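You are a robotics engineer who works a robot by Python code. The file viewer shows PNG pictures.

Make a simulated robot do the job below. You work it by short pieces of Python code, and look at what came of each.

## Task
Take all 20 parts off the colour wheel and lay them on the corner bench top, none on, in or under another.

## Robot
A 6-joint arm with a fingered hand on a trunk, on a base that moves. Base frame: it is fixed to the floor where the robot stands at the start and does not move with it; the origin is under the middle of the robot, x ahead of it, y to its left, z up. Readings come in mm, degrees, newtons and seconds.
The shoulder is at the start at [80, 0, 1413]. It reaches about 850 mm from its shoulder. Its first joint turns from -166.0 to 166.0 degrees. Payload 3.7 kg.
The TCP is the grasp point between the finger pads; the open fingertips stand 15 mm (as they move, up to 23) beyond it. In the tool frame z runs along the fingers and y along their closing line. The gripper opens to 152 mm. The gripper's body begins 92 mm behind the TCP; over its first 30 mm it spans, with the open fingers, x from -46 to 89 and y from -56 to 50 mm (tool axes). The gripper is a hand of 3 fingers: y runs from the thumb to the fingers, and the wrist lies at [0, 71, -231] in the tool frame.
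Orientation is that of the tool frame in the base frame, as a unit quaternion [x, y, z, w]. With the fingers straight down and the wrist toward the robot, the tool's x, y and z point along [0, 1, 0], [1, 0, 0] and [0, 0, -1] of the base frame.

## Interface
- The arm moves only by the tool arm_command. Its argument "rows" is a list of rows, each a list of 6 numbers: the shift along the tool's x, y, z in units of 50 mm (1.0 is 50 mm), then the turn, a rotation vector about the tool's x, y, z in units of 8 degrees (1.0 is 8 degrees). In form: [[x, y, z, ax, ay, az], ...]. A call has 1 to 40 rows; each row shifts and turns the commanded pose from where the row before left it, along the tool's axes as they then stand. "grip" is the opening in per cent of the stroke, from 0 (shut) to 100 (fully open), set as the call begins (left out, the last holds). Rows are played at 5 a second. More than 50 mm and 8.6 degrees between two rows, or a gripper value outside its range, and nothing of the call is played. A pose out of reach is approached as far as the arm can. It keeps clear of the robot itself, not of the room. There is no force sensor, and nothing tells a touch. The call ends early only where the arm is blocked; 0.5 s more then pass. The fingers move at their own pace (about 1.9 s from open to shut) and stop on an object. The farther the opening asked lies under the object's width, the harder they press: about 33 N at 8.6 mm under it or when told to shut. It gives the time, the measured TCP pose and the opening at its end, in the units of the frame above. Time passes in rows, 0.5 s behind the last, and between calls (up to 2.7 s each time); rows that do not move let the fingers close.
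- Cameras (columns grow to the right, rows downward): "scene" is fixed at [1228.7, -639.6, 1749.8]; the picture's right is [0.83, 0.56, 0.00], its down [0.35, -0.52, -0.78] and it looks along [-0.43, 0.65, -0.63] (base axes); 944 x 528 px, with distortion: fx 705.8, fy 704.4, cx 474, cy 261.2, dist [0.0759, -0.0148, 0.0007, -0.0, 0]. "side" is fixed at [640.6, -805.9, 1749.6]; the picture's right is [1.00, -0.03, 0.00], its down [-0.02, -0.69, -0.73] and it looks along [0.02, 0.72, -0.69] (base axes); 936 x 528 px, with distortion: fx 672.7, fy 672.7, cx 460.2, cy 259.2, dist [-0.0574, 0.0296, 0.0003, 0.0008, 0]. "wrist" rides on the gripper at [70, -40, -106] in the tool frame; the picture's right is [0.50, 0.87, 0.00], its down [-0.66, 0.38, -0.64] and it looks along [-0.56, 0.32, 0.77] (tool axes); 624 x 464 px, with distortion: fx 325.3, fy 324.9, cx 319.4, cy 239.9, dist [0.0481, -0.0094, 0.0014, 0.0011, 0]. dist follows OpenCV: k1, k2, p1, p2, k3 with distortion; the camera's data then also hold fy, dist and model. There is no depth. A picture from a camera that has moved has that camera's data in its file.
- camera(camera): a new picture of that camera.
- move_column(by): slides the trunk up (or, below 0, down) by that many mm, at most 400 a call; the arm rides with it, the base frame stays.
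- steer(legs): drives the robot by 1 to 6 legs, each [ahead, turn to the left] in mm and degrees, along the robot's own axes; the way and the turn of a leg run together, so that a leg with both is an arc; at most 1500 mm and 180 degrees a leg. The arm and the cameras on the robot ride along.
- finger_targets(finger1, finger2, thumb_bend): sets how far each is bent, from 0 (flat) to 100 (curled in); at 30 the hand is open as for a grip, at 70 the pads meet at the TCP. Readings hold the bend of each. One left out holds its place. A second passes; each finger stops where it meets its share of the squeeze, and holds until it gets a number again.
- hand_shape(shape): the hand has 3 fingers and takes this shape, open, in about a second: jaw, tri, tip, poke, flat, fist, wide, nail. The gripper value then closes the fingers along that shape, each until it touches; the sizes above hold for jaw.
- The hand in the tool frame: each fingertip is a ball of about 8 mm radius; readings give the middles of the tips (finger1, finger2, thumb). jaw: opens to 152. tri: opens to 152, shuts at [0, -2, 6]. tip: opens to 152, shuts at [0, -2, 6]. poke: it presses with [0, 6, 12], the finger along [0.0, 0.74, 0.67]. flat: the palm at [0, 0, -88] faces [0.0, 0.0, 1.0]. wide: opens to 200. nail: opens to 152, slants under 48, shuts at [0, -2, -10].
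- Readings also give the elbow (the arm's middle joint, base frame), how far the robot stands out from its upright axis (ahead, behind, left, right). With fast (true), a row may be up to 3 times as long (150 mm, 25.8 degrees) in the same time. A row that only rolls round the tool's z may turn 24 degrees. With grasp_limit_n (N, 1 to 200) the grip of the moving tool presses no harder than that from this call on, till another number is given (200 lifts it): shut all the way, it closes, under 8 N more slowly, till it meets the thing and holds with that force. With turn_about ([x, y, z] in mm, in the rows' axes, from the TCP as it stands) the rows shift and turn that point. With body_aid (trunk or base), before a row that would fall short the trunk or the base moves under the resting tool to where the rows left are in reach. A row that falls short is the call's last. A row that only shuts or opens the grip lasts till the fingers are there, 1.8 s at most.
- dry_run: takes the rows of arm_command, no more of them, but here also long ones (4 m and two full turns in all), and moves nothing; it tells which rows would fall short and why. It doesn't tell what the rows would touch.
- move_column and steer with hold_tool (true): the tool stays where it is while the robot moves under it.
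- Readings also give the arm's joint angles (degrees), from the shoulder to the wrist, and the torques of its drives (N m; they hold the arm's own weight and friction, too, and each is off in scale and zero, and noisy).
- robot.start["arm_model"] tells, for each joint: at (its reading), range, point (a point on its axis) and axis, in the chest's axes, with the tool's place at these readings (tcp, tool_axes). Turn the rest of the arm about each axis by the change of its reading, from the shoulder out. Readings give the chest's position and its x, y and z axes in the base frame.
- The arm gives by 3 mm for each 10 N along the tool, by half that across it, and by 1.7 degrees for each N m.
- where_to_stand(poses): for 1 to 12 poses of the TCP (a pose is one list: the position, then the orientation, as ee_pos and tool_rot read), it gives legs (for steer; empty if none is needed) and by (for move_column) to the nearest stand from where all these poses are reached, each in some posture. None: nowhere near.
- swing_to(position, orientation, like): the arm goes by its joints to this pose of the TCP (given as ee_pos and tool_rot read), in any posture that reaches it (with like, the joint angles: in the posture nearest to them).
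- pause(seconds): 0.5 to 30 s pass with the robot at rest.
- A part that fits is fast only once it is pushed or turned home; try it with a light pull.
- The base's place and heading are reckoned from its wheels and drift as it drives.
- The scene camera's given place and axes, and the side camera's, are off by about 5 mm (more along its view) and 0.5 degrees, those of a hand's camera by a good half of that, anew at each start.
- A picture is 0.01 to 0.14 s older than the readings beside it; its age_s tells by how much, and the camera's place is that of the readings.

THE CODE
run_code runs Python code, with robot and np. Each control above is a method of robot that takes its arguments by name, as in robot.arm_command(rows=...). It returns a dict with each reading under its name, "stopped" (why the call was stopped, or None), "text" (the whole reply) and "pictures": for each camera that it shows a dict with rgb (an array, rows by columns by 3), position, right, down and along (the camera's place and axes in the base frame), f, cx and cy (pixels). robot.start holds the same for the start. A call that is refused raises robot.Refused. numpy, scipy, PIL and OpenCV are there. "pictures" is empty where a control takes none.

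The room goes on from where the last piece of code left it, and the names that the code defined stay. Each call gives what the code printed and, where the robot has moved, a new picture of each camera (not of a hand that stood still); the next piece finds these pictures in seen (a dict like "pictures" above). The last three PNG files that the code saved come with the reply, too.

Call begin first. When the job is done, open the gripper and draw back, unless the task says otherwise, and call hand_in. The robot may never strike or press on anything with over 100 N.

Request:
begin()

```text
The code runs in /workdir/runs/start0.
time_s: 0.0
ee_pos: [431.8, -330.0, 922.5]
tool_rot: [0.707, 0.707, 0.0, 0.0]
opening: 151.9
shape: jaw
bend: [30.0, 30.0, 30.0]
fingertips: [[72.7, 41.5, 6.3], [-72.7, 42.2, 5.7], [0.1, -83.8, 6.3]]
joint angles: [37.9, 48.9, 0.0, 35.1, -25.8, -115.2, -42.4]
joint torques: [0.39, 15.87, -0.28, 4.04, -0.53, -0.49, 0.03]
elbow: [300.9, -172.5, 1216.2]
trunk travel left (down, up): [-774.0, 66.0]
robot x, y, heading: [2.3, -1.1, -0.1]
stands out: [566.0, 268.0, 304.0, 415.0]
chest position: [1.0, 0.3, 1414.4]
chest axes: [[1.0, 0.0, 0.0], [0.0, 1.0, 0.0001], [0.0, -0.0001, 1.0]]
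at 0 s; pictures: scene, wrist, side
```

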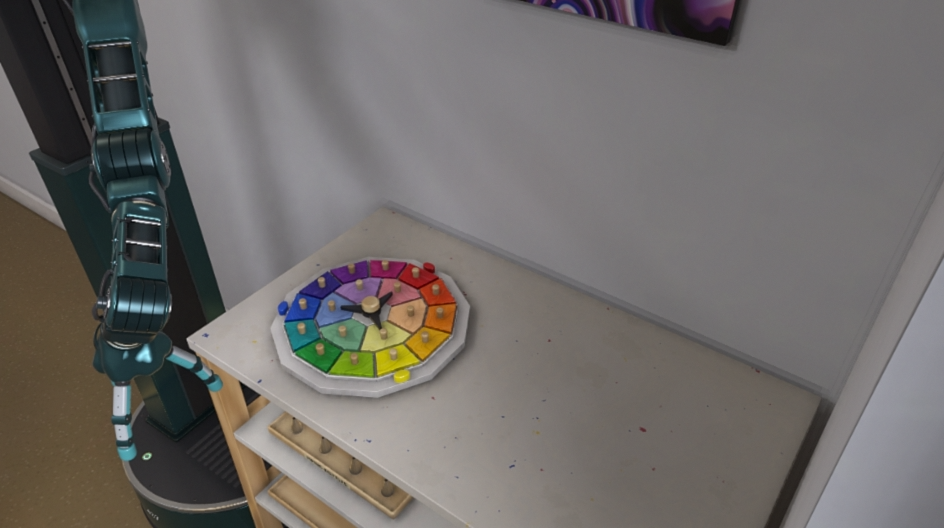

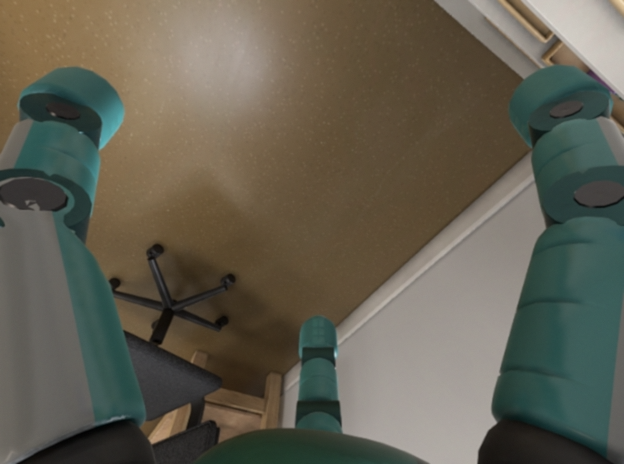

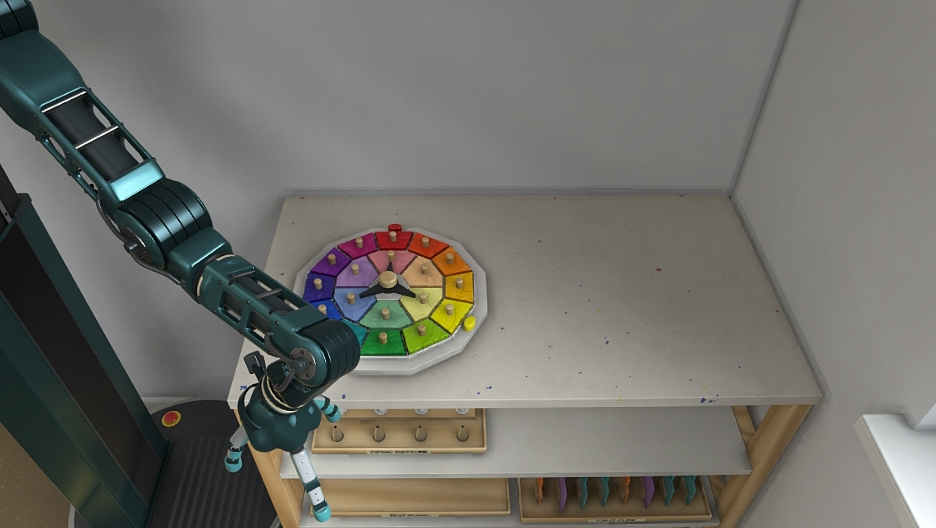

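```python
from PIL import Image
import cv2, time
print(robot.start.keys())
print({k:v for k,v in robot.start.items() if k not in('pictures','text')})
for k,p in robot.start['pictures'].items():
    print(k,{a:b for a,b in p.items() if a!='rgb'})
def crop(p,box,s,name):
    im=Image.fromarray(p['rgb']).crop(box); im=im.resize((int(im.width*s),int(im.height*s)),Image.BICUBIC); im.save(name)
P=robot.start['pictures']
crop(P['scene'],(255,240,495,410),5,'a.png')
crop(P['side'],(280,205,510,390),5,'b.png')
```

```text
dict_keys(['stopped', 'text', 'time_s', 'ee_pos', 'tool_rot', 'opening', 'shape', 'bend', 'fingertips', 'joint angles', 'joint torques', 'elbow', 'trunk travel left (down, up)', 'robot x, y, heading', 'stands out', 'chest position', 'chest axes', 'pictures', 'arm_model'])
{'stopped': None, 'time_s': 0.0, 'ee_pos': [431.8, -330.0, 922.5], 'tool_rot': [0.707, 0.707, 0.0, 0.0], 'opening': 151.9, 'shape': 'jaw', 'bend': [30.0, 30.0, 30.0], 'fingertips': [[72.7, 41.5, 6.3], [-72.7, 42.2, 5.7], [0.1, -83.8, 6.3]], 'joint angles': [37.9, 48.9, 0.0, 35.1, -25.8, -115.2, -42.4], 'joint torques': [0.39, 15.87, -0.28, 4.04, -0.53, -0.49, 0.03], 'elbow': [300.9, -172.5, 1216.2], 'trunk travel left (down, up)': [-774.0, 66.0], 'robot x, y, heading': [2.3, -1.1, -0.1], 'stands out': [566.0, 268.0, 304.0, 415.0], 'chest position': [1.0, 0.3, 1414.4], 'chest axes': [[1.0, 0.0, 0.0], [0.0, 1.0, 0.0001], [0.0, -0.0001, 1.0]], 'arm_model': {'at': [37.86, 48.89, 0.0, 35.15, -25.83, -115.17, -42.4], 'range': [[-164.0, 164.0], [-66.0, 124.0], [0.0, 0.0], [2.0, 147.0], [-164.0, 164.0], [-115.0, 55.0], [-172.0, 172.0]], 'point': [[80.0, 0.2, 98.3], [80.0, 0.2, 0.1], [140.9, -47.2, -67.2], [301.2, -171.8, -197.9], [364.1, -220.7, -241.4], [503.9, -329.3, -259.9], [458.9, -329.3, -313.5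]], 'axis': [[0.0, -0.0001, -1.0], [-0.6137, -0.7896, 0.0001], [0.0, 0.0, 0.0], [-0.6137, -0.7896, 0.0001], [0.7853, -0.6104, -0.1037], [-0.5166, -0.7384, 0.4335], [-0.6427, -0.0001, -0.7661]], 'slides': [False, False, False, False, False, False, False], 'tcp': [433.2, -329.3, -490.5], 'tool_axes': [[0.0, 1.0, -0.0001], [1.0, 0.0, 0.0001], [0.0001, -0.0001, -1.0]]}}
scene {'position': array([1228.7, -639.6, 1749.8]), 'right': array([0.8317, 0.5552, 0.    ]), 'down': array([ 0.3471, -0.52  , -0.7805]), 'along': array([-0.4334,  0.6491, -0.6252]), 'f': 705.8, 'cx': 474.0, 'cy': 261.2, 'fy': 704.4, 'dist': array([ 0.0759, -0.0148,  0.0007, -0.    ,  0.    ]), 'model': 'radial', 'age_s': 0.116}
wrist {'position': array([ 391.8, -257.8, 1029.2]), 'right': array([0.8662, 0.4996, 0.0009]), 'down': array([ 0.3819, -0.6633,  0.6436]), 'along': array([ 0.3221, -0.5573, -0.7654]), 'f': 325.3, 'cx': 319.4, 'cy': 239.9, 'fy': 324.9, 'dist': array([ 0.0481, -0.0094,  0.0014,  0.0011,  0.    ]), 'model': 'radial', 'age_s': 0.029}
side {'position': array([ 640.6, -805.9, 1749.6]), 'right': array([ 0.9994, -0.0341,  0.    ]), 'down': array([-0.0234, -0.6881, -0.7252]), 'along': array([ 0.0247,  0.7248, -0.6885]), 'f': 672.7, 'cx': 460.2, 'cy': 259.2, 'fy': 672.7, 'dist': array([-0.0574,  0.0296,  0.0003,  0.0008,  0.    ]), 'model': 'radial', 'age_s': 0.121}
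at 0 s; pictures: a.png, b.png
```

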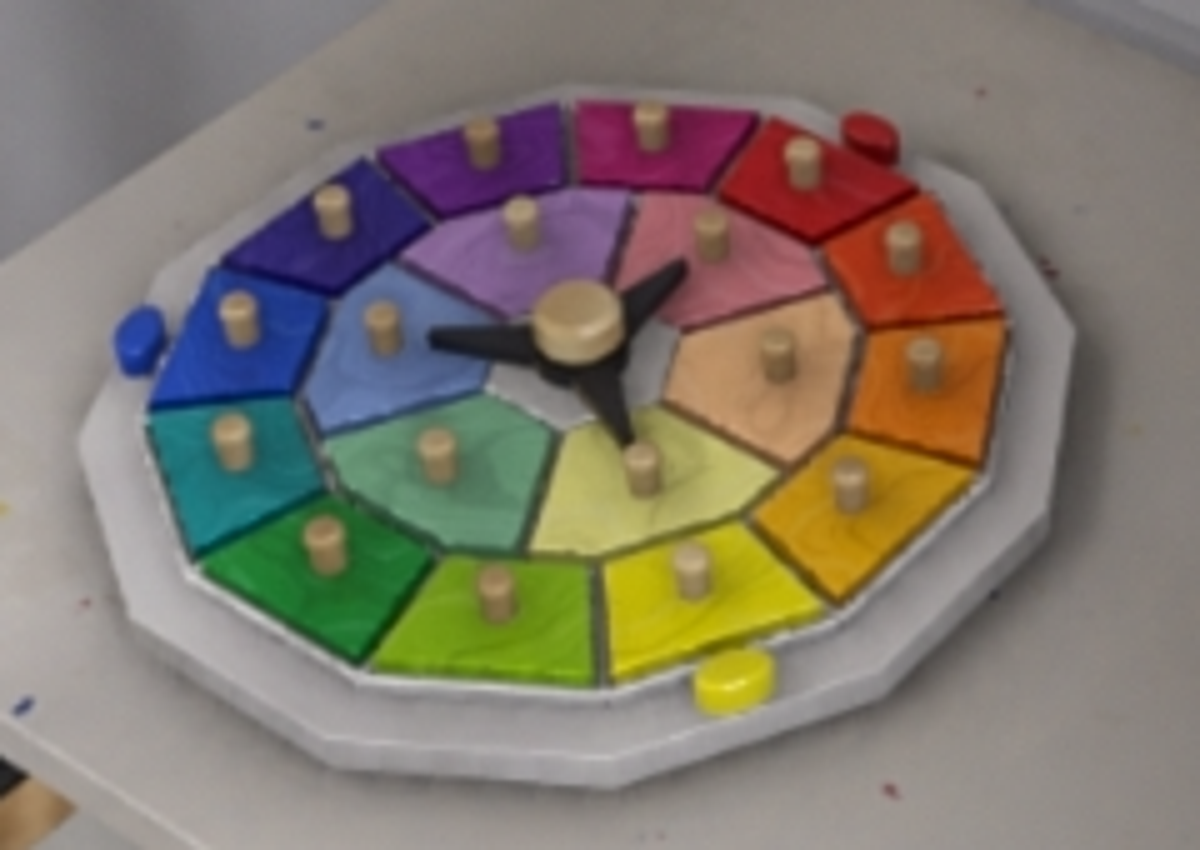

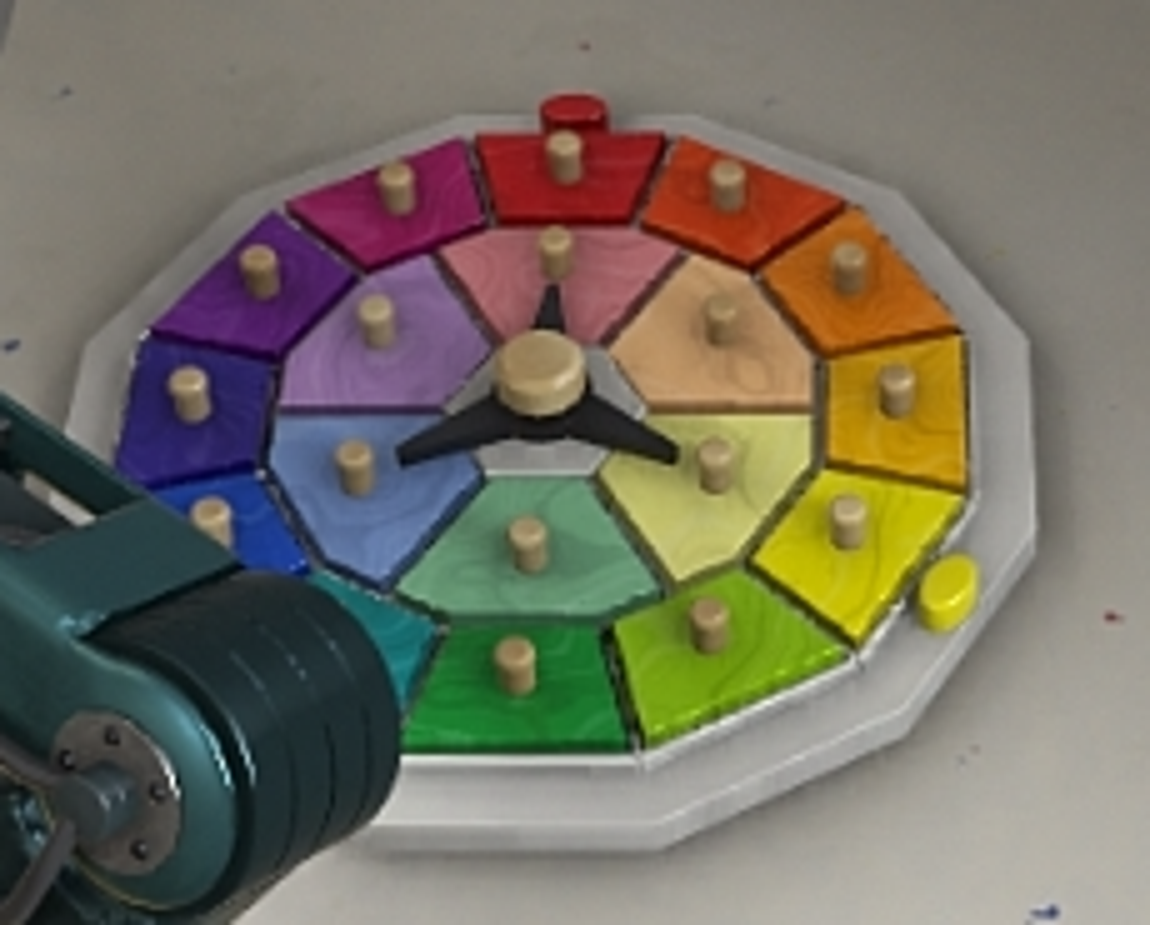

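```python
from scipy.spatial.transform import Rotation as Rot
from scipy.optimize import least_squares
np.set_printoptions(precision=1,suppress=True,linewidth=150)
def Kof(p): return np.array([[p['f'],0,p['cx']],[0,p.get('fy',p['f']),p['cy']],[0,0,1.]])
def Rof(p): return np.array([p['right'],p['down'],p['along']],float)
def ray(p,uv):
    n=cv2.undistortPoints(np.array(uv,float).reshape(-1,1,2),Kof(p),np.array(p['dist'],float)).reshape(2)
    d=Rof(p).T@np.array([n[0],n[1],1.]); return np.array(p['position'],float),d/np.linalg.norm(d)
def proj(p,X):
    X=np.array(X,float).reshape(-1,3); c=(X-p['position'])@Rof(p).T
    u,_=cv2.projectPoints(c,np.zeros(3),np.zeros(3),Kof(p),np.array(p['dist'],float)); u=u.reshape(-1,2)
    return u[0] if len(u)==1 else u
def onz(p,uv,z):
    o,d=ray(p,uv); return o+d*(z-o[2])/d[2]
def tri(obs):
    A=np.zeros((3,3));b=np.zeros(3);rs=[ray(p,uv) for p,uv in obs]
    for o,d in rs:
        M=np.eye(3)-np.outer(d,d);A+=M;b+=M@o
    X=np.linalg.solve(A,b)
    return X,[round(float(np.linalg.norm(np.cross(X-o,d))),1) for o,d in rs]
sa=lambda x,y:(255+(x+.5)/5-.5,240+(y+.5)/5-.5)
sb=lambda x,y:(280+(x+.5)/5-.5,205+(y+.5)/5-.5)
pts={'red':((802,149),(564,143)),'redor':((903,234),(728,172)),'orange':((924,349),(849,253)),'yelor':((850,470),(897,378)),'yellow':((692,557),(848,508)),'yelgr':((496,578),(709,612)),'green':((324,531),(515,651)),'blue':((238,304),(211,512)),'bluvi':((332,197),(188,381)),'violet':((482,130),(259,258)),'redvi':((651,113),(396,174)),
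'i_red':((711,222),(556,239)),'i_or':((778,341),(721,305)),'i_yel':((643,455),(714,450)),'i_gr':((437,442),(527,530)),'i_blu':((382,314),(354,454)),'i_vi':((520,209),(376,307)),'cap':((579,308),(541,361)),
'ptr_y':((628,440),(678,455)),'ptr_b':((432,335),(398,456)),'ptr_r':((685,263),(553,287)),'ycorner':((836,603),(966,490)),'mk_y':((735,672),(949,584)),'mk_r':((870,131),(574,107)),'spk1':((890,790),(1112,616)),'spk2':((22,706),(1046,912))}
T0={}
for k,(a,b) in pts.items():
    X,e=tri([(P['scene'],sa(*a)),(P['side'],sb(*b))]);T0[k]=X;print(k,X,e)
for n,a,b in [('bl',(383,207),(286,197)),('fl',(187,339),(227,402)),('br',(822,398),(729,195)),('spot',(642,429),(658,269))]:
    print(n,tri([(P['scene'],a),(P['side'],b)]))
```

```text
red [542.5 182.4 880.6] [3.3, 3.3]
redor [606.7 161.3 882.5] [3.1, 3.1]
orange [652.3 112.  884.5] [3.1, 3.1]
yelor [668.   46.4 884.7] [2.3, 2.3]
yellow [648.9 -16.9 885.1] [2.3, 2.3]
yelgr [600.8 -61.6 885. ] [1.5, 1.5]
green [536.  -75.6 883.3] [1.8, 1.8]
blue [425.8  -5.2 879.5] [1.5, 1.5]
bluvi [409.7  60.9 877.7] [2.0, 2.0]
violet [429.1 124.5 877.7] [2.9, 2.9]
redvi [477.7 169.1 878.5] [3.2, 3.2]
i_red [541.6 127.1 881.5] [2.8, 2.8]
i_or [604.4  87.7 882.6] [3.0, 3.0]
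i_yel [602.2  13.7 883.3] [2.6, 2.6]
i_gr [537.5 -20.8 882.4] [2.2, 2.2]
i_blu [474.   19.4 880.6] [2.0, 2.0]
i_vi [476.2  93.3 880.9] [2.6, 2.6]
cap [539.7  53.9 890.6] [2.1, 2.1]
ptr_y [588.7  20.4 876.1] [1.2, 1.2]
ptr_b [487.7  29.2 869.3] [1.6, 1.6]
ptr_r [540.4 111.9 871.2] [2.7, 2.7]
ycorner [691.3   6.3 867.4] [2.5, 2.5]
mk_y [683.2 -38.5 868.7] [2.2, 2.2]
mk_r [543.8 224.  862.8] [3.8, 3.8]
spk1 [741.5 -32.4 841.8] [2.5, 2.5]
spk2 [ 689.  -310.9 1085.5] [15.7, 15.7]
bl (array([294. , 379.7, 821.8]), [3.7, 3.7])
fl (array([ 278.1, -158.5,  823.7]), [0.7, 0.7])
br (array([1268.7,  326.1,  843.1]), [4.5, 4.5])
spot (array([1053.8,  100.6,  844.7]), [4.1, 4.1])
at 0 s; pictures: none, as the robot has not moved
```

```python
AM=robot.start['arm_model']
at=np.array(AM['at']);rng=np.array(AM['range']);PT=np.array(AM['point']);AX=np.array(AM['axis'])
tcp0=np.array(AM['tcp']);R0=np.array(AM['tool_axes']).T
def fk(q,allp=False):
    R=np.eye(3);t=np.zeros(3);ps=[]
    for i in range(7):
        ps.append(R@PT[i]+t)
        if i==2: continue
        Ri=Rot.from_rotvec(AX[i]/np.linalg.norm(AX[i])*np.radians(q[i]-at[i])).as_matrix()
        t=R@(PT[i]-Ri@PT[i])+t;R=R@Ri
    return (R@tcp0+t,R@R0,ps) if allp else (R@tcp0+t,R@R0)
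idx=[0,1,3,4,5,6]
def ik(p,R,q0):
    def f(x):
        q=np.zeros(7);q[idx]=x;a,b=fk(q)
        return np.r_[a-p,200*Rot.from_matrix(b@R.T).as_rotvec()]
    s=least_squares(f,np.clip(np.array(q0,float)[idx],rng[idx,0]+.01,rng[idx,1]-.01),bounds=(rng[idx,0],rng[idx,1]),max_nfev=60)
    q=np.zeros(7);q[idx]=s.x;return q,np.linalg.norm(s.fun)
def Rdown(yaw):
    # yaw: direction (deg, base frame) in which the thumb side (-y tool) points
    a=np.radians(yaw);y=-np.array([np.cos(a),np.sin(a),0]);z=np.array([0,0,-1.]);return np.c_[np.cross(y,z),y,z]
print(fk(np.zeros(7),True))
for dz in (-550,-450,-350,-250,-150):
  for r in (250,350,450,550,650,700,750):
    q,e=ik(np.array([80+r,0,dz]),Rdown(0),[0,20,0,60,0,0,0]);print(dz,r,q,round(e,1))
w=P['wrist']
for n,uv in [('chair c',(170,308)),('c1',(155,250)),('c2',(230,280)),('c3',(115,284)),('wall',(335,325)),('wall2',(525,160)),('leg',(530,75)),('wood',(272,425))]: print(n,onz(w,uv,0))
s=P['side']
print(onz(s,(820,398),840),onz(s,(863,415),900))
```

```text
(array([ 174.1,    0.2, -825. ]), array([[-0. ,  0.8,  0.6],
       [ 1. ,  0. ,  0. ],
       [-0. ,  0.6, -0.8]]), [array([80. ,  0.2, 98.3]), array([80. ,  0.2,  0.1]), array([  80. ,    0.1, -102.3]), array([ 115. ,    0.1, -341.2]), array([  80. ,    0.1, -425. ]), array([  80. ,    0.1, -603. ]), array([  80. ,    0.1, -672.9])])
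-550 250 [  10.9  -22.9    0.   119.8 -164.    55.   -16.1] 26.3
-550 350 [   8.3   -6.6    0.   105.2 -164.    55.   -13.8] 34.3
-550 450 [   6.6   12.5    0.    83.8 -164.    55.   -12.9] 33.6
-550 550 [   2.4   56.3    0.     2.  -164.    22.4  -16.3] 26.9
-550 650 [  -0.9   53.6    0.    12.5   -7.4  -19.1 -172. ] 43.8
-550 700 [  -0.7   54.1    0.    13.    -7.5  -15.1 -172. ] 79.5
-550 750 [  -0.5   54.8    0.    13.1   -7.8  -11.7 -171.8] 116.8
-450 250 [  11.3  -30.8    0.   138.3 -164.    55.   -14.7] 57.8
-450 350 [   8.6  -13.4    0.   124.1 -164.    55.   -12.1] 70.7
-450 450 [   6.8    5.6    0.   104.1 -164.    55.   -10.8] 70.5
-450 550 [   5.4   31.     0.    70.3 -164.    55.   -11. ] 51.9
-450 650 [   2.6   67.4    0.     2.  -164.    27.3  -15.6] 23.4
-450 700 [  -1.1   63.5    0.    12.1   -7.2  -27.4 -172. ] 45.3
-450 750 [  -0.9   63.2    0.    12.8   -7.3  -22.2 -172. ] 81.2
-350 250 [  11.1  -31.6    0.   147.  -164.    55.   -12.9] 101.8
-350 350 [   9.   -17.7    0.   139.6 -164.    55.   -10.5] 111.2
-350 450 [   7.1    2.1    0.   120.  -164.    55.    -8.9] 113.3
-350 550 [   5.6   25.1    0.    91.  -164.    55.    -8.6] 98.7
-350 650 [   3.7   77.3    0.     2.  -164.    41.3  -14.3] 30.2
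-350 700 [   3.    76.9    0.     2.  -164.    33.8  -14.8] 36.0
-350 750 [   2.7   73.7    0.     8.1 -164.    30.4  -14.9] 63.9
-250 250 [  10.1  -24.5    0.   147.  -164.    55.   -10. ] 173.8
-250 350 [   9.   -15.5    0.   147.  -164.    55.    -8.4] 155.0
-250 450 [   7.4    1.9    0.   131.7 -164.    55.    -7. ] 155.5
-250 550 [   5.9   24.2    0.   104.5 -164.    55.    -6.5] 141.7
-250 650 [   4.4   87.     0.     2.  -164.    52.9  -12.5] 38.4
-250 700 [   3.8   86.3    0.     2.  -164.    44.9  -13.2] 36.2
-250 750 [  -1.3   81.8    0.    11.3   -6.7  -43.  -172. ] 51.6
-150 250 [  24.8  -17.7    0.   147.  -136.6   55.   -19.3] 245.7
-150 350 [   8.6   -5.9    0.   147.  -164.    55.    -5.3] 209.4
-150 450 [   7.7    5.4    0.   139.5 -164.    55.    -4.8] 197.5
-150 550 [   6.1   27.7    0.   111.9 -164.    55.    -4.4] 181.3
-150 650 [   4.5   95.     0.     2.  -164.    55.   -10.9] 50.8
-150 700 [   4.3   95.5    0.     2.  -164.    53.5  -11.6] 41.2
-150 750 [  -1.4   90.8    0.    11.    -6.3  -51.1 -172. ] 53.9
chair c [  403.9 -1757.3     0. ]
c1 [  254.2 -1399.      0. ]
c2 [  589.4 -1420.3     0. ]
c3 [  145.5 -1701.6     0. ]
wall [ 1189.2 -1474.5     0. ]
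wall2 [1248.4 -355.9    0. ]
leg [1036.3 -176.4    0. ]
wood [ 1437.4 -2800.5     0. ]
[1249.2 -197.3  840. ] [1261.6 -270.3  900. ]
at 0 s; pictures: none, as the robot has not moved
```

```python
seeds=[[0,30,0,50,0,-100,0],[0,30,0,60,40,-60,90],[0,30,0,60,-40,-60,-90],[0,30,0,60,40,-50,150],[0,30,0,60,-40,-50,-150]]
def marg(q): return np.min(np.minimum(q-rng[:,0],rng[:,1]-q)[idx])
t0=time.time()
for dz in (-520,-420,-320):
  print('dz',dz)
  for yaw in (180,135,90,60,30):
    row=[]
    for r in (300,400,500,600,650):
        best=None
        for sd in (seeds[0],seeds[1],seeds[3]):
            q,e=ik(np.array([80+r,0,dz]),Rdown(yaw),sd)
            if e<.5: best=q;break
        row.append('%d:%s'%(r,'-' if best is None else str(best[idx].round().astype(int).tolist()).replace(' ','')))
    print(yaw,'  '.join(row))
print(time.time()-t0)
```

```text
dz -520
180 300:-  400:-  500:-  600:-  650:-
135 300:-  400:-  500:-  600:-  650:-
90 300:[13,2,106,43,-113,92]  400:[10,19,84,41,-106,90]  500:[8,40,47,40,-93,82]  600:-  650:-
60 300:[13,-4,113,38,-94,115]  400:[10,13,93,37,-89,115]  500:[8,31,64,37,-79,110]  600:-  650:-
30 300:[8,-9,118,24,-77,143]  400:[6,8,100,23,-74,144]  500:[5,25,74,24,-66,142]  600:-  650:-
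dz -420
180 300:-  400:-  500:-  600:-  650:-
135 300:-  400:-  500:-  600:-  650:-
90 300:-  400:-  500:[8,40,69,42,-109,96]  600:-  650:-
60 300:[13,3,129,42,-112,130]  400:[10,18,108,39,-105,128]  500:[8,33,81,37,-95,122]  600:[6,57,33,38,-75,109]  650:-
30 300:[8,-2,134,24,-99,153]  400:[6,13,115,22,-94,152]  500:[5,28,90,22,-84,150]  600:[4,48,53,23,-67,144]  650:-
dz -320
180 300:-  400:-  500:-  600:-  650:-
135 300:-  400:-  500:-  600:-  650:-
90 300:-  400:-  500:-  600:-  650:-
60 300:-  400:-  500:[8,41,91,39,-109,133]  600:[6,59,51,36,-91,121]  650:-
30 300:-  400:[6,25,124,24,-113,161]  500:[5,37,99,22,-100,156]  600:[4,52,65,21,-83,150]  650:[3,66,35,23,-68,144]
15.116782188415527
at 0 s; pictures: none, as the robot has not moved
```

```python
ST={}
def upd(r):
    ST.update({k:v for k,v in r.items() if k not in('pictures','text')})
    if r.get('stopped'): print('STOPPED:',r['stopped'])
    return r
def show():
    print({k:ST.get(k) for k in('time_s','ee_pos','tool_rot','opening','bend','joint angles','robot x, y, heading','chest position','stands out')})
def quat(R): return Rot.from_matrix(R).as_quat().tolist()
upd(robot.move_column(by=60));show()
q,e=ik(np.array([435,-277,-420.]),Rdown(-83),[38,30,0,80,-30,-90,-135]);print(q,e)
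r=upd(robot.swing_to(position=[435,-277,1054],orientation=quat(Rdown(-83)),like=q.tolist()));print(r['text'])
print(proj(P['scene'],[[-400,0,0],[-400,-400,0],[-100,-600,0],[-400,300,0]]))
```

```text
{'time_s': 1.3, 'ee_pos': [433.6, -329.7, 982.3], 'tool_rot': [0.707, 0.707, 0.0, 0.0], 'opening': 151.9, 'bend': [30.0, 30.0, 30.0], 'joint angles': [37.9, 48.9, 0.0, 35.1, -25.8, -115.1, -42.4], 'robot x, y, heading': [2.3, -1.1, -0.1], 'chest position': [0.5, -0.0, 1473.2], 'stands out': [566.0, 268.0, 304.0, 415.0]}
[  30.9   22.7    0.    99.9  -30.6  -94.7 -138.2] 1.372578252372105e-12
time_s: 3.8
ee_pos: [435.6, -276.8, 1054.8]
tool_rot: [-0.062, 0.998, 0.001, -0.002]
opening: 151.9
shape: jaw
bend: [30.0, 30.0, 30.0]
fingertips: [[72.7, 41.5, 6.3], [-72.7, 42.2, 5.7], [0.1, -83.8, 6.3]]
joint angles: [30.8, 22.9, 0.0, 99.8, -30.7, -94.8, -138.4]
joint torques: [0.41, 12.07, 0.15, 4.24, -0.58, 0.37, 0.03]
elbow: [220.0, -85.2, 1170.1]
trunk travel left (down, up): [-834.0, 6.0]
robot x, y, heading: [2.3, -1.1, -0.1]
stands out: [515.0, 268.0, 304.0, 371.0]
chest position: [0.4, 0.2, 1473.2]
chest axes: [[1.0, 0.0, -0.0001], [0.0, 1.0, 0.0001], [0.0001, -0.0001, 1.0]]
[[149.7 412.8]
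 [ 17.5 513.5]
 [  2.6 645.5]
 [227.5 353.3]]
at 4 s; pictures: scene, wrist, side
```

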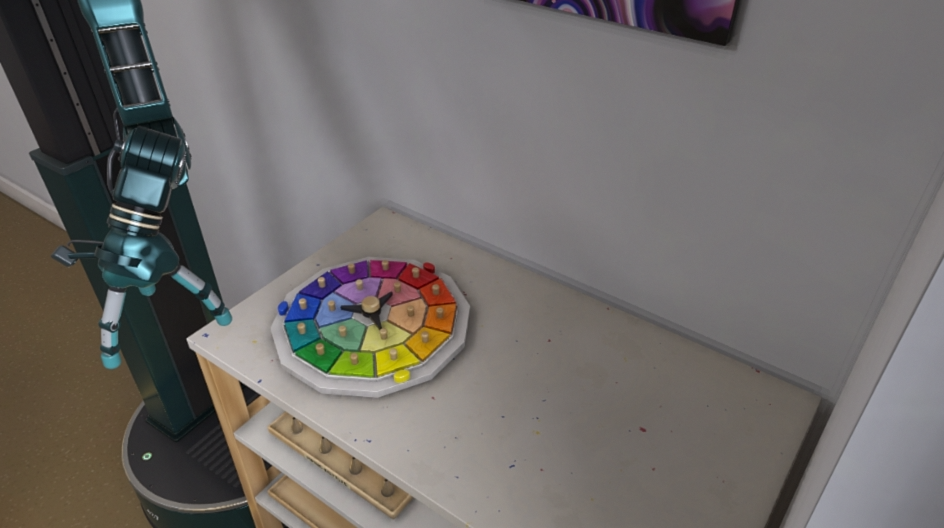

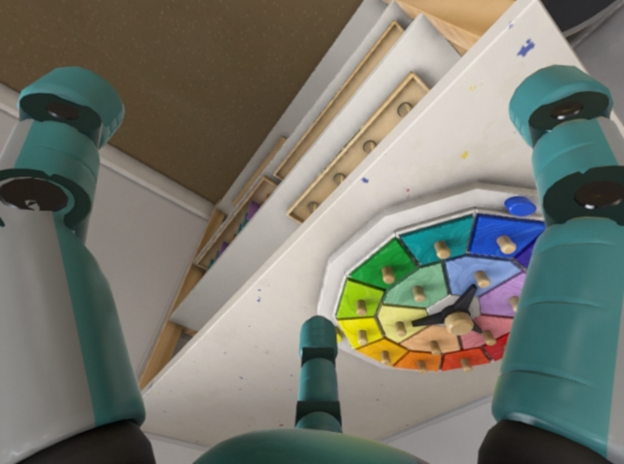

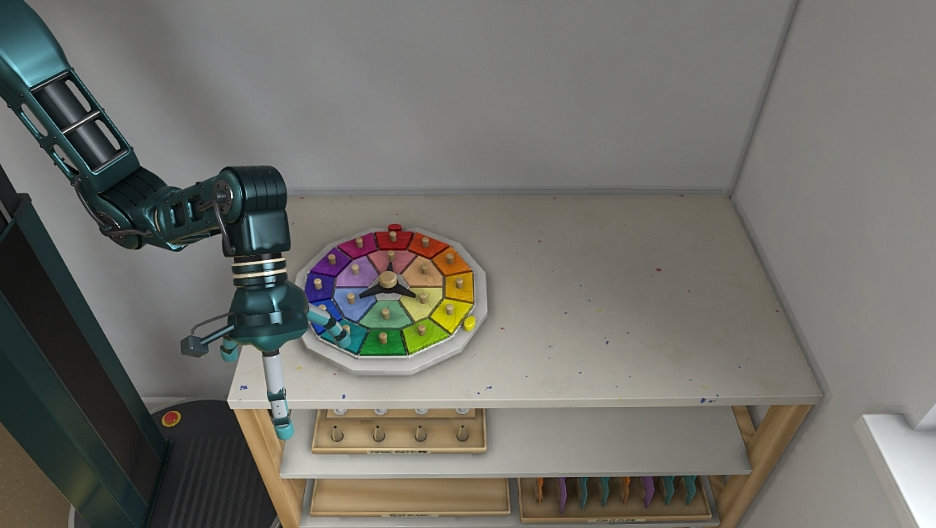

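```python
w=P['wrist']
for uv in [(0,0),(0,80),(100,200),(100,280),(200,100),(312,0),(430,0)]: print(uv,onz(w,uv,0))
print(proj(w,[[-120,-520,0],[-120,-900,0],[-400,-900,0],[700,-800,0]]))
for n,a,b in [('sill',None,(863,415))]:
    for z in (800,900,1000,1100): print(z,onz(P['side'],b,z),onz(P['side'],(905,528),z))
crop(P['scene'],(100,380,330,528),4,'a.png')
```

```text
(0, 0) [-251.5 -727.2    0. ]
(0, 80) [-260.2 -944.     0. ]
(100, 200) [   27.9 -1243.2     0. ]
(100, 280) [   84.2 -1705.3     0. ]
(200, 100) [ 238.4 -709.3    0. ]
(312, 0) [ 413.3 -331.6    0. ]
(430, 0) [ 671.  -185.5    0. ]
[[ 65.9 -61.1]
 [ 58.4  93. ]
 [-66.3  34.4]
 [318.1 189.3]]
800 [1334.7 -207.2  800. ] [1306.8 -400.5  800. ]
900 [1261.6 -270.3  900. ] [1236.6 -443.2  900. ]
1000 [1188.5 -333.3 1000. ] [1166.5 -485.9 1000. ]
1100 [1115.4 -396.4 1100. ] [1096.3 -528.6 1100. ]
at 4 s; pictures: a.png
```

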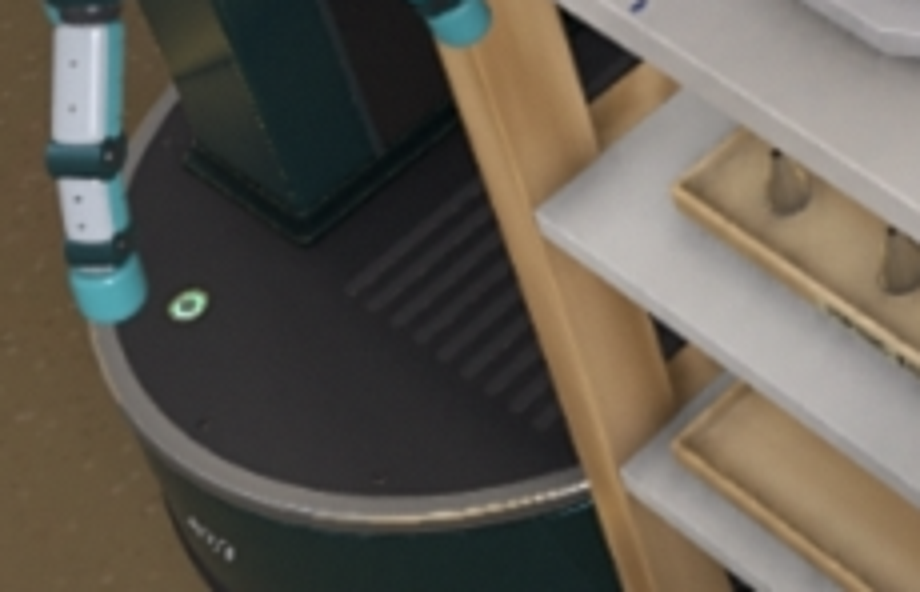

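```python
CMD={'p':np.array([435,-277,1054.]),'R':Rdown(-83)}
def meas(): return np.array(ST['ee_pos'],float),Rot.from_quat(ST['tool_rot']).as_matrix()
def sync():
    CMD['p'],CMD['R']=meas()
def mkrows(p0,R0_,way,step,ang):
    rows=[];p=p0.copy();R=R0_.copy()
    for p1,R1 in way:
        p1=np.array(p1,float);rv=Rot.from_matrix(R.T@R1).as_rotvec()
        n=max(1,int(np.ceil(np.linalg.norm(p1-p)/step-1e-6)),int(np.ceil(np.degrees(np.linalg.norm(rv))/ang-1e-6)))
        d=(p1-p)/n;dR=Rot.from_rotvec(rv/n).as_matrix()
        for i in range(n):
            rows.append(np.r_[R.T@d/50,np.degrees(rv/n)/8].tolist());R=R@dR
        p=p1
    return rows,p,R
def go(p=None,R=None,step=30,ang=6,hold=0,check=True,**kw):
    p=CMD['p'] if p is None else np.array(p,float);R=CMD['R'] if R is None else R
    if np.isscalar(R): R=Rdown(R)
    rows,p1,R1=mkrows(CMD['p'],CMD['R'],[(p,R)],step,ang)
    rows+=[[0]*6]*hold
    for i in range(0,len(rows),40):
        r=upd(robot.arm_command(rows=rows[i:i+40],**kw))
        if r.get('stopped'): break
    CMD['p'],CMD['R']=p1,R1
    mp,mR=meas();e=mp-p1;ea=np.degrees(np.linalg.norm(Rot.from_matrix(mR@R1.T).as_rotvec()))
    if r.get('stopped') or (check and (np.linalg.norm(e)>6 or ea>2.5)):
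        print('OFF',e,ea,r['text']);raise RuntimeError('move fell short')
    return r
r=go([480,40,1054],-40);print(r['text'],r['pictures'].keys())
```

```text
time_s: 6.5
ee_pos: [479.7, 41.9, 1053.1]
tool_rot: [-0.421, 0.907, -0.001, -0.001]
opening: 151.9
shape: jaw
bend: [30.0, 30.0, 30.0]
fingertips: [[72.7, 41.5, 6.3], [-72.7, 42.2, 5.7], [0.1, -83.8, 6.3]]
joint angles: [-14.1, 15.9, 0.0, 111.4, -32.0, -99.7, -139.2]
joint torques: [1.1, 9.75, -0.19, 4.51, -0.46, 0.48, 0.09]
elbow: [204.0, 31.7, 1154.5]
joints allow a turn about the tool's z of: [30.0, -30.0]
trunk travel left (down, up): [-834.0, 6.0]
robot x, y, heading: [2.3, -1.1, -0.1]
stands out: [557.0, 268.0, 304.0, 304.0]
chest position: [0.0, 0.8, 1474.0]
chest axes: [[1.0, 0.0, -0.0002], [0.0, 1.0, -0.0006], [0.0002, 0.0006, 1.0]] dict_keys([])
at 7 s; pictures: scene, wrist, side
```

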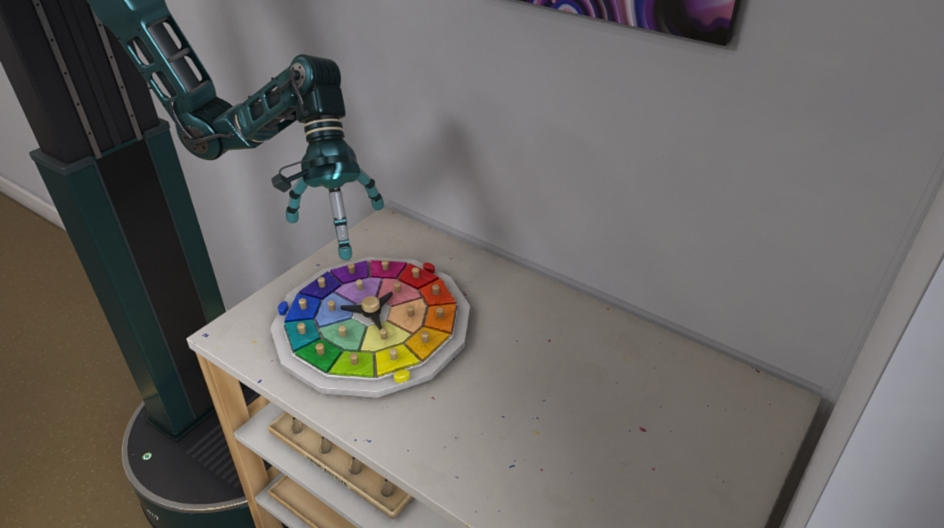

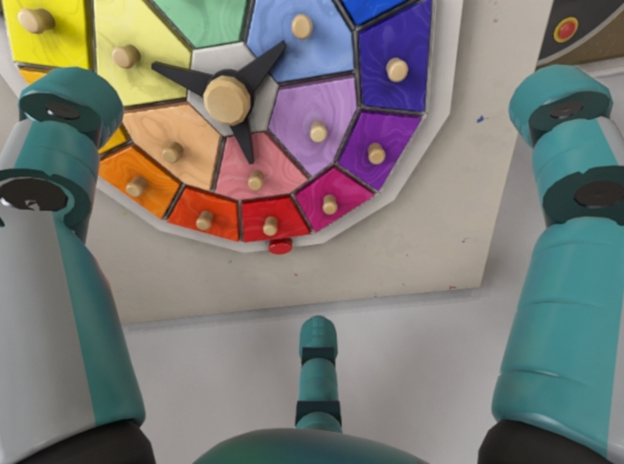

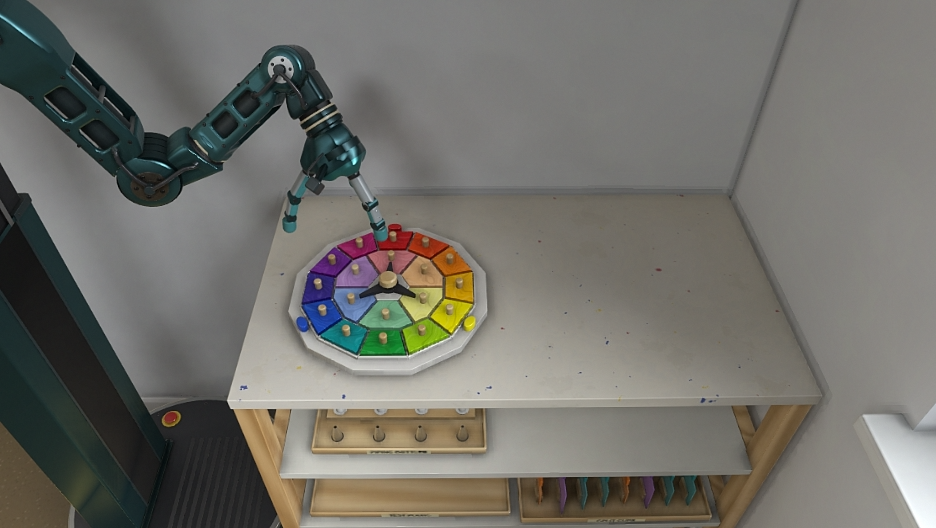

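```python
import copy
S1=copy.deepcopy(seen)
upd(robot.steer(legs=[[-110,0],[0,-90],[560,0]]));show()
```

```text
{'time_s': 14.2, 'ee_pos': [-112.6, -1039.8, 1051.6], 'tool_rot': [0.367, 0.93, 0.002, 0.0], 'opening': 151.9, 'bend': [30.0, 30.0, 30.0], 'joint angles': [-14.0, 16.0, 0.0, 111.3, -31.8, -99.6, -139.1], 'robot x, y, heading': [-133.7, -555.5, -92.8], 'chest position': [-130.4, -558.7, 1472.5], 'stands out': [560.0, 268.0, 304.0, 304.0]}
at 14 s; pictures: scene, wrist, side
```

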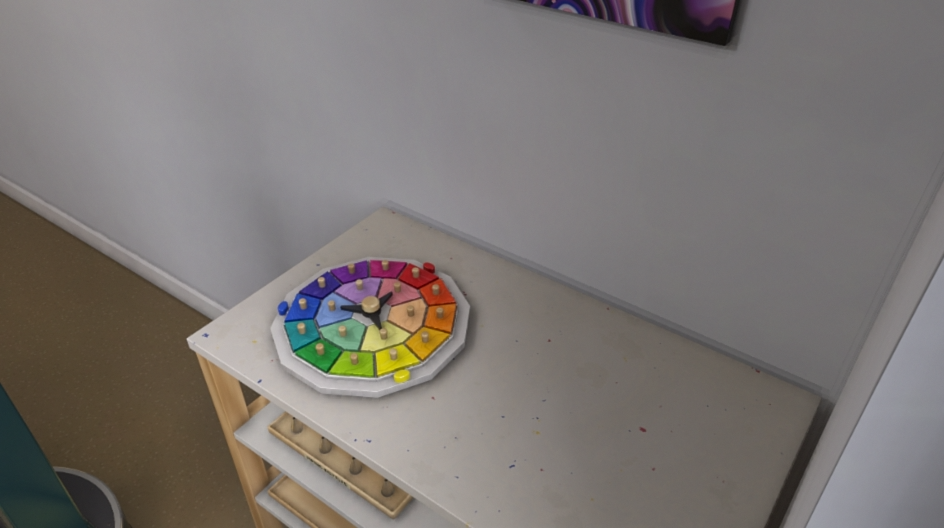

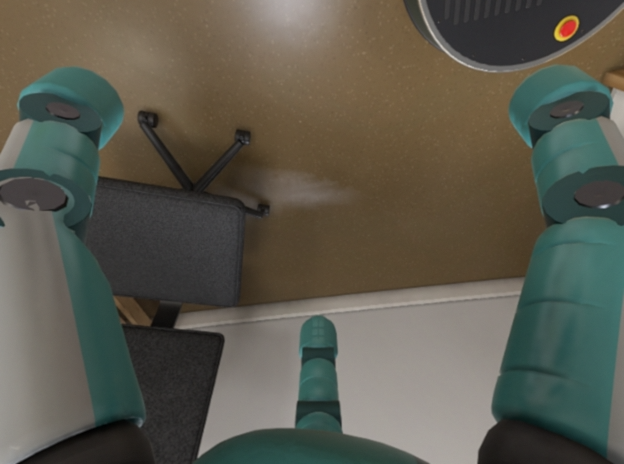

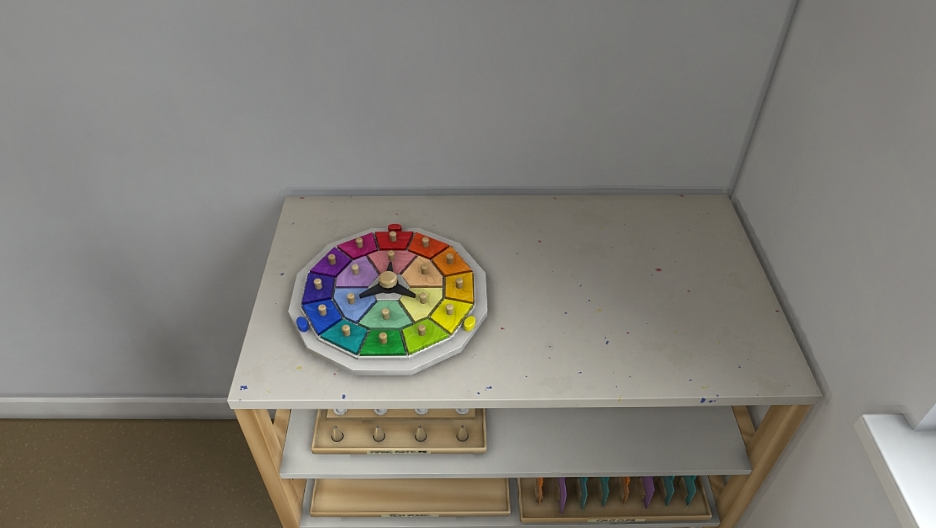

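```python
REF=copy.deepcopy(seen)
upd(robot.steer(legs=[[0,82],[620,0]]));show()
```

```text
{'time_s': 21.0, 'ee_pos': [971.8, -673.6, 1052.6], 'tool_rot': [-0.353, 0.936, 0.001, -0.002], 'opening': 151.9, 'bend': [30.0, 30.0, 30.0], 'joint angles': [-13.9, 16.0, 0.0, 111.3, -31.8, -99.6, -139.1], 'robot x, y, heading': [485.5, -639.8, -8.4], 'chest position': [490.8, -643.5, 1472.8], 'stands out': [560.0, 268.0, 304.0, 304.0]}
at 21 s; pictures: scene, wrist, side
```

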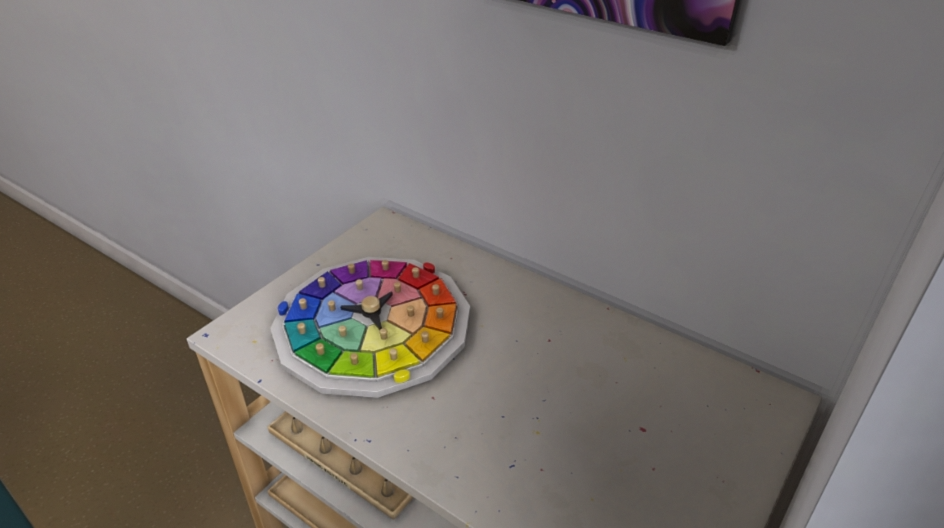

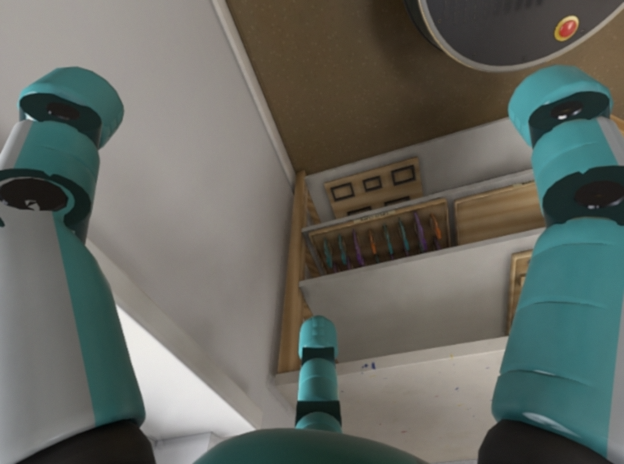

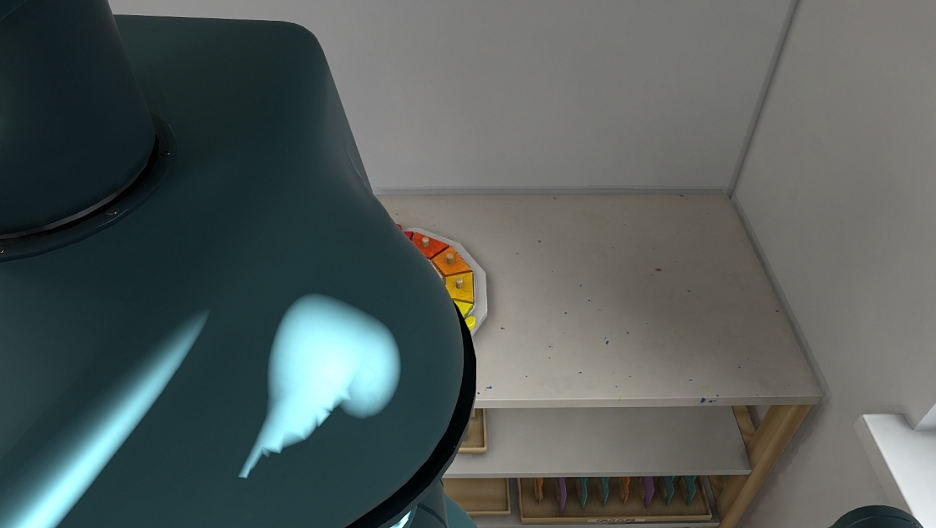

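```python
upd(robot.move_column(by=-60))
upd(robot.steer(legs=[[0,28]]));show()
def shoulder():
    x,y,h=ST['robot x, y, heading'];return np.array([x+80*np.cos(np.radians(h)),y+80*np.sin(np.radians(h))])
sync();sh=shoulder()
for az in (45,60,75):
    go(np.r_[sh+420*np.array([np.cos(np.radians(az)),np.sin(np.radians(az))]),1010],az-45)
show()
upd(robot.steer(legs=[[240,0]]));show()
```

```text
{'time_s': 24.4, 'ee_pos': [921.3, -435.6, 994.8], 'tool_rot': [-0.578, 0.816, 0.001, 0.0], 'opening': 151.9, 'bend': [30.0, 30.0, 30.0], 'joint angles': [-14.0, 15.9, 0.0, 111.4, -31.8, -99.6, -139.1], 'robot x, y, heading': [487.2, -645.6, 21.1], 'chest position': [488.1, -644.3, 1413.7], 'stands out': [557.0, 268.0, 304.0, 304.0]}
{'time_s': 28.5, 'ee_pos': [669.0, -208.2, 1007.8], 'tool_rot': [0.865, -0.501, 0.002, 0.0], 'opening': 151.9, 'bend': [30.0, 30.0, 30.0], 'joint angles': [-62.2, 19.6, 0.0, 109.0, -31.7, -100.2, -140.6], 'robot x, y, heading': [487.2, -645.5, 21.1], 'chest position': [488.4, -644.0, 1413.7], 'stands out': [419.0, 268.0, 419.0, 304.0]}
{'time_s': 30.4, 'ee_pos': [890.8, -126.6, 1010.9], 'tool_rot': [0.864, -0.503, 0.003, -0.001], 'opening': 151.9, 'bend': [30.0, 30.0, 30.0], 'joint angles': [-62.1, 19.6, 0.0, 109.1, -31.6, -100.3, -140.6], 'robot x, y, heading': [710.6, -563.7, 20.6], 'chest position': [707.1, -561.0, 1414.1], 'stands out': [417.0, 268.0, 419.0, 304.0]}
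at 30 s; pictures: scene, wrist, side
```

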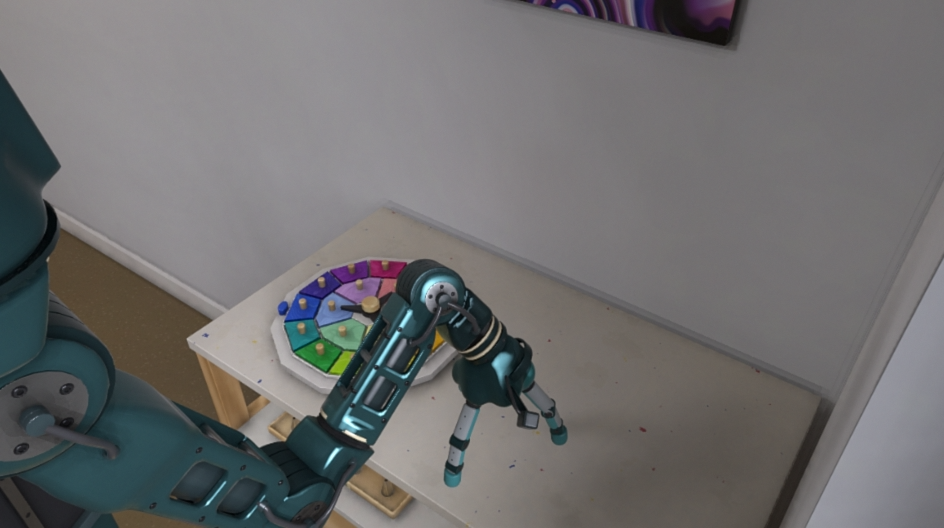

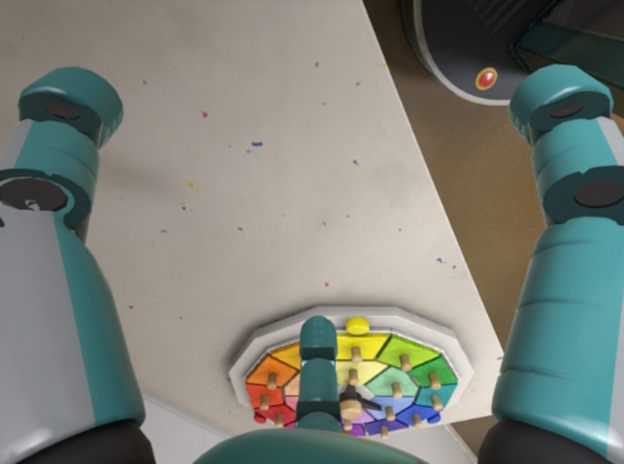

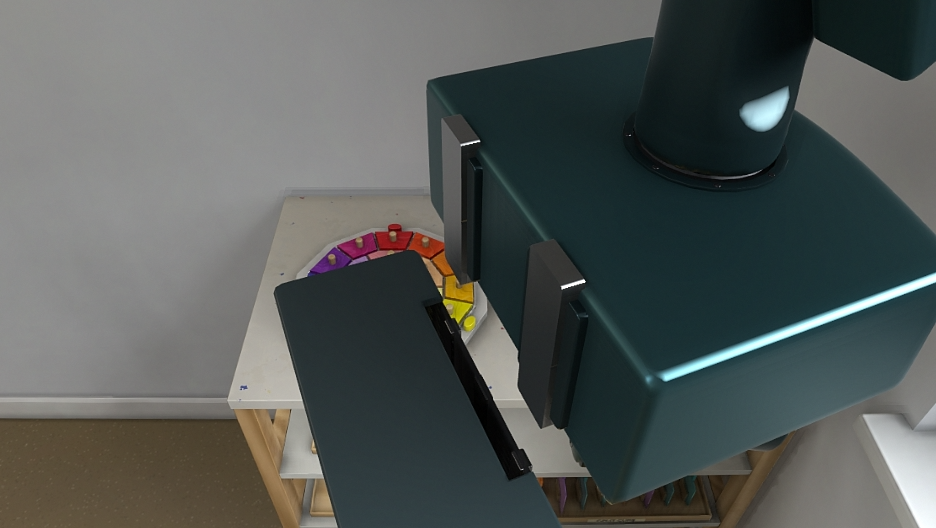

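```python
w=seen['wrist']
print(onz(w,(358,324),865),T0['mk_y'],onz(w,(326,284),838),T0['spk1'])
print(onz(w,(362,0),838),onz(w,(490,340),838))
upd(robot.steer(legs=[[0,67]]));show()
sync();sh=shoulder()
for az in (130,115,100):
    go(np.r_[sh+450*np.array([np.cos(np.radians(az)),np.sin(np.radians(az))]),1010],az-45)
show()
```

```text
[630.  -30.8 865. ] [683.2 -38.5 868.7] [690.3 -18.3 838. ] [741.5 -32.4 841.8]
[ 927.6 -181.4  838. ] [ 464.5 -167.4  838. ]
{'time_s': 33.9, 'ee_pos': [371.6, -233.2, 1010.0], 'tool_rot': [0.997, 0.075, 0.001, 0.0], 'opening': 151.9, 'bend': [30.0, 30.0, 30.0], 'joint angles': [-62.1, 19.5, 0.0, 109.1, -31.6, -100.2, -140.6], 'robot x, y, heading': [712.0, -559.6, 89.8], 'chest position': [710.2, -560.5, 1414.0], 'stands out': [419.0, 268.0, 419.0, 304.0]}
{'time_s': 38.2, 'ee_pos': [633.4, -36.1, 1009.4], 'tool_rot': [0.954, -0.301, -0.002, -0.001], 'opening': 151.9, 'bend': [30.0, 30.0, 30.0], 'joint angles': [-17.3, 23.8, 0.0, 101.8, -30.7, -97.1, -139.7], 'robot x, y, heading': [712.0, -559.6, 89.8], 'chest position': [711.0, -559.9, 1414.0], 'stands out': [606.0, 268.0, 304.0, 304.0]}
at 38 s; pictures: scene, wrist, side
```

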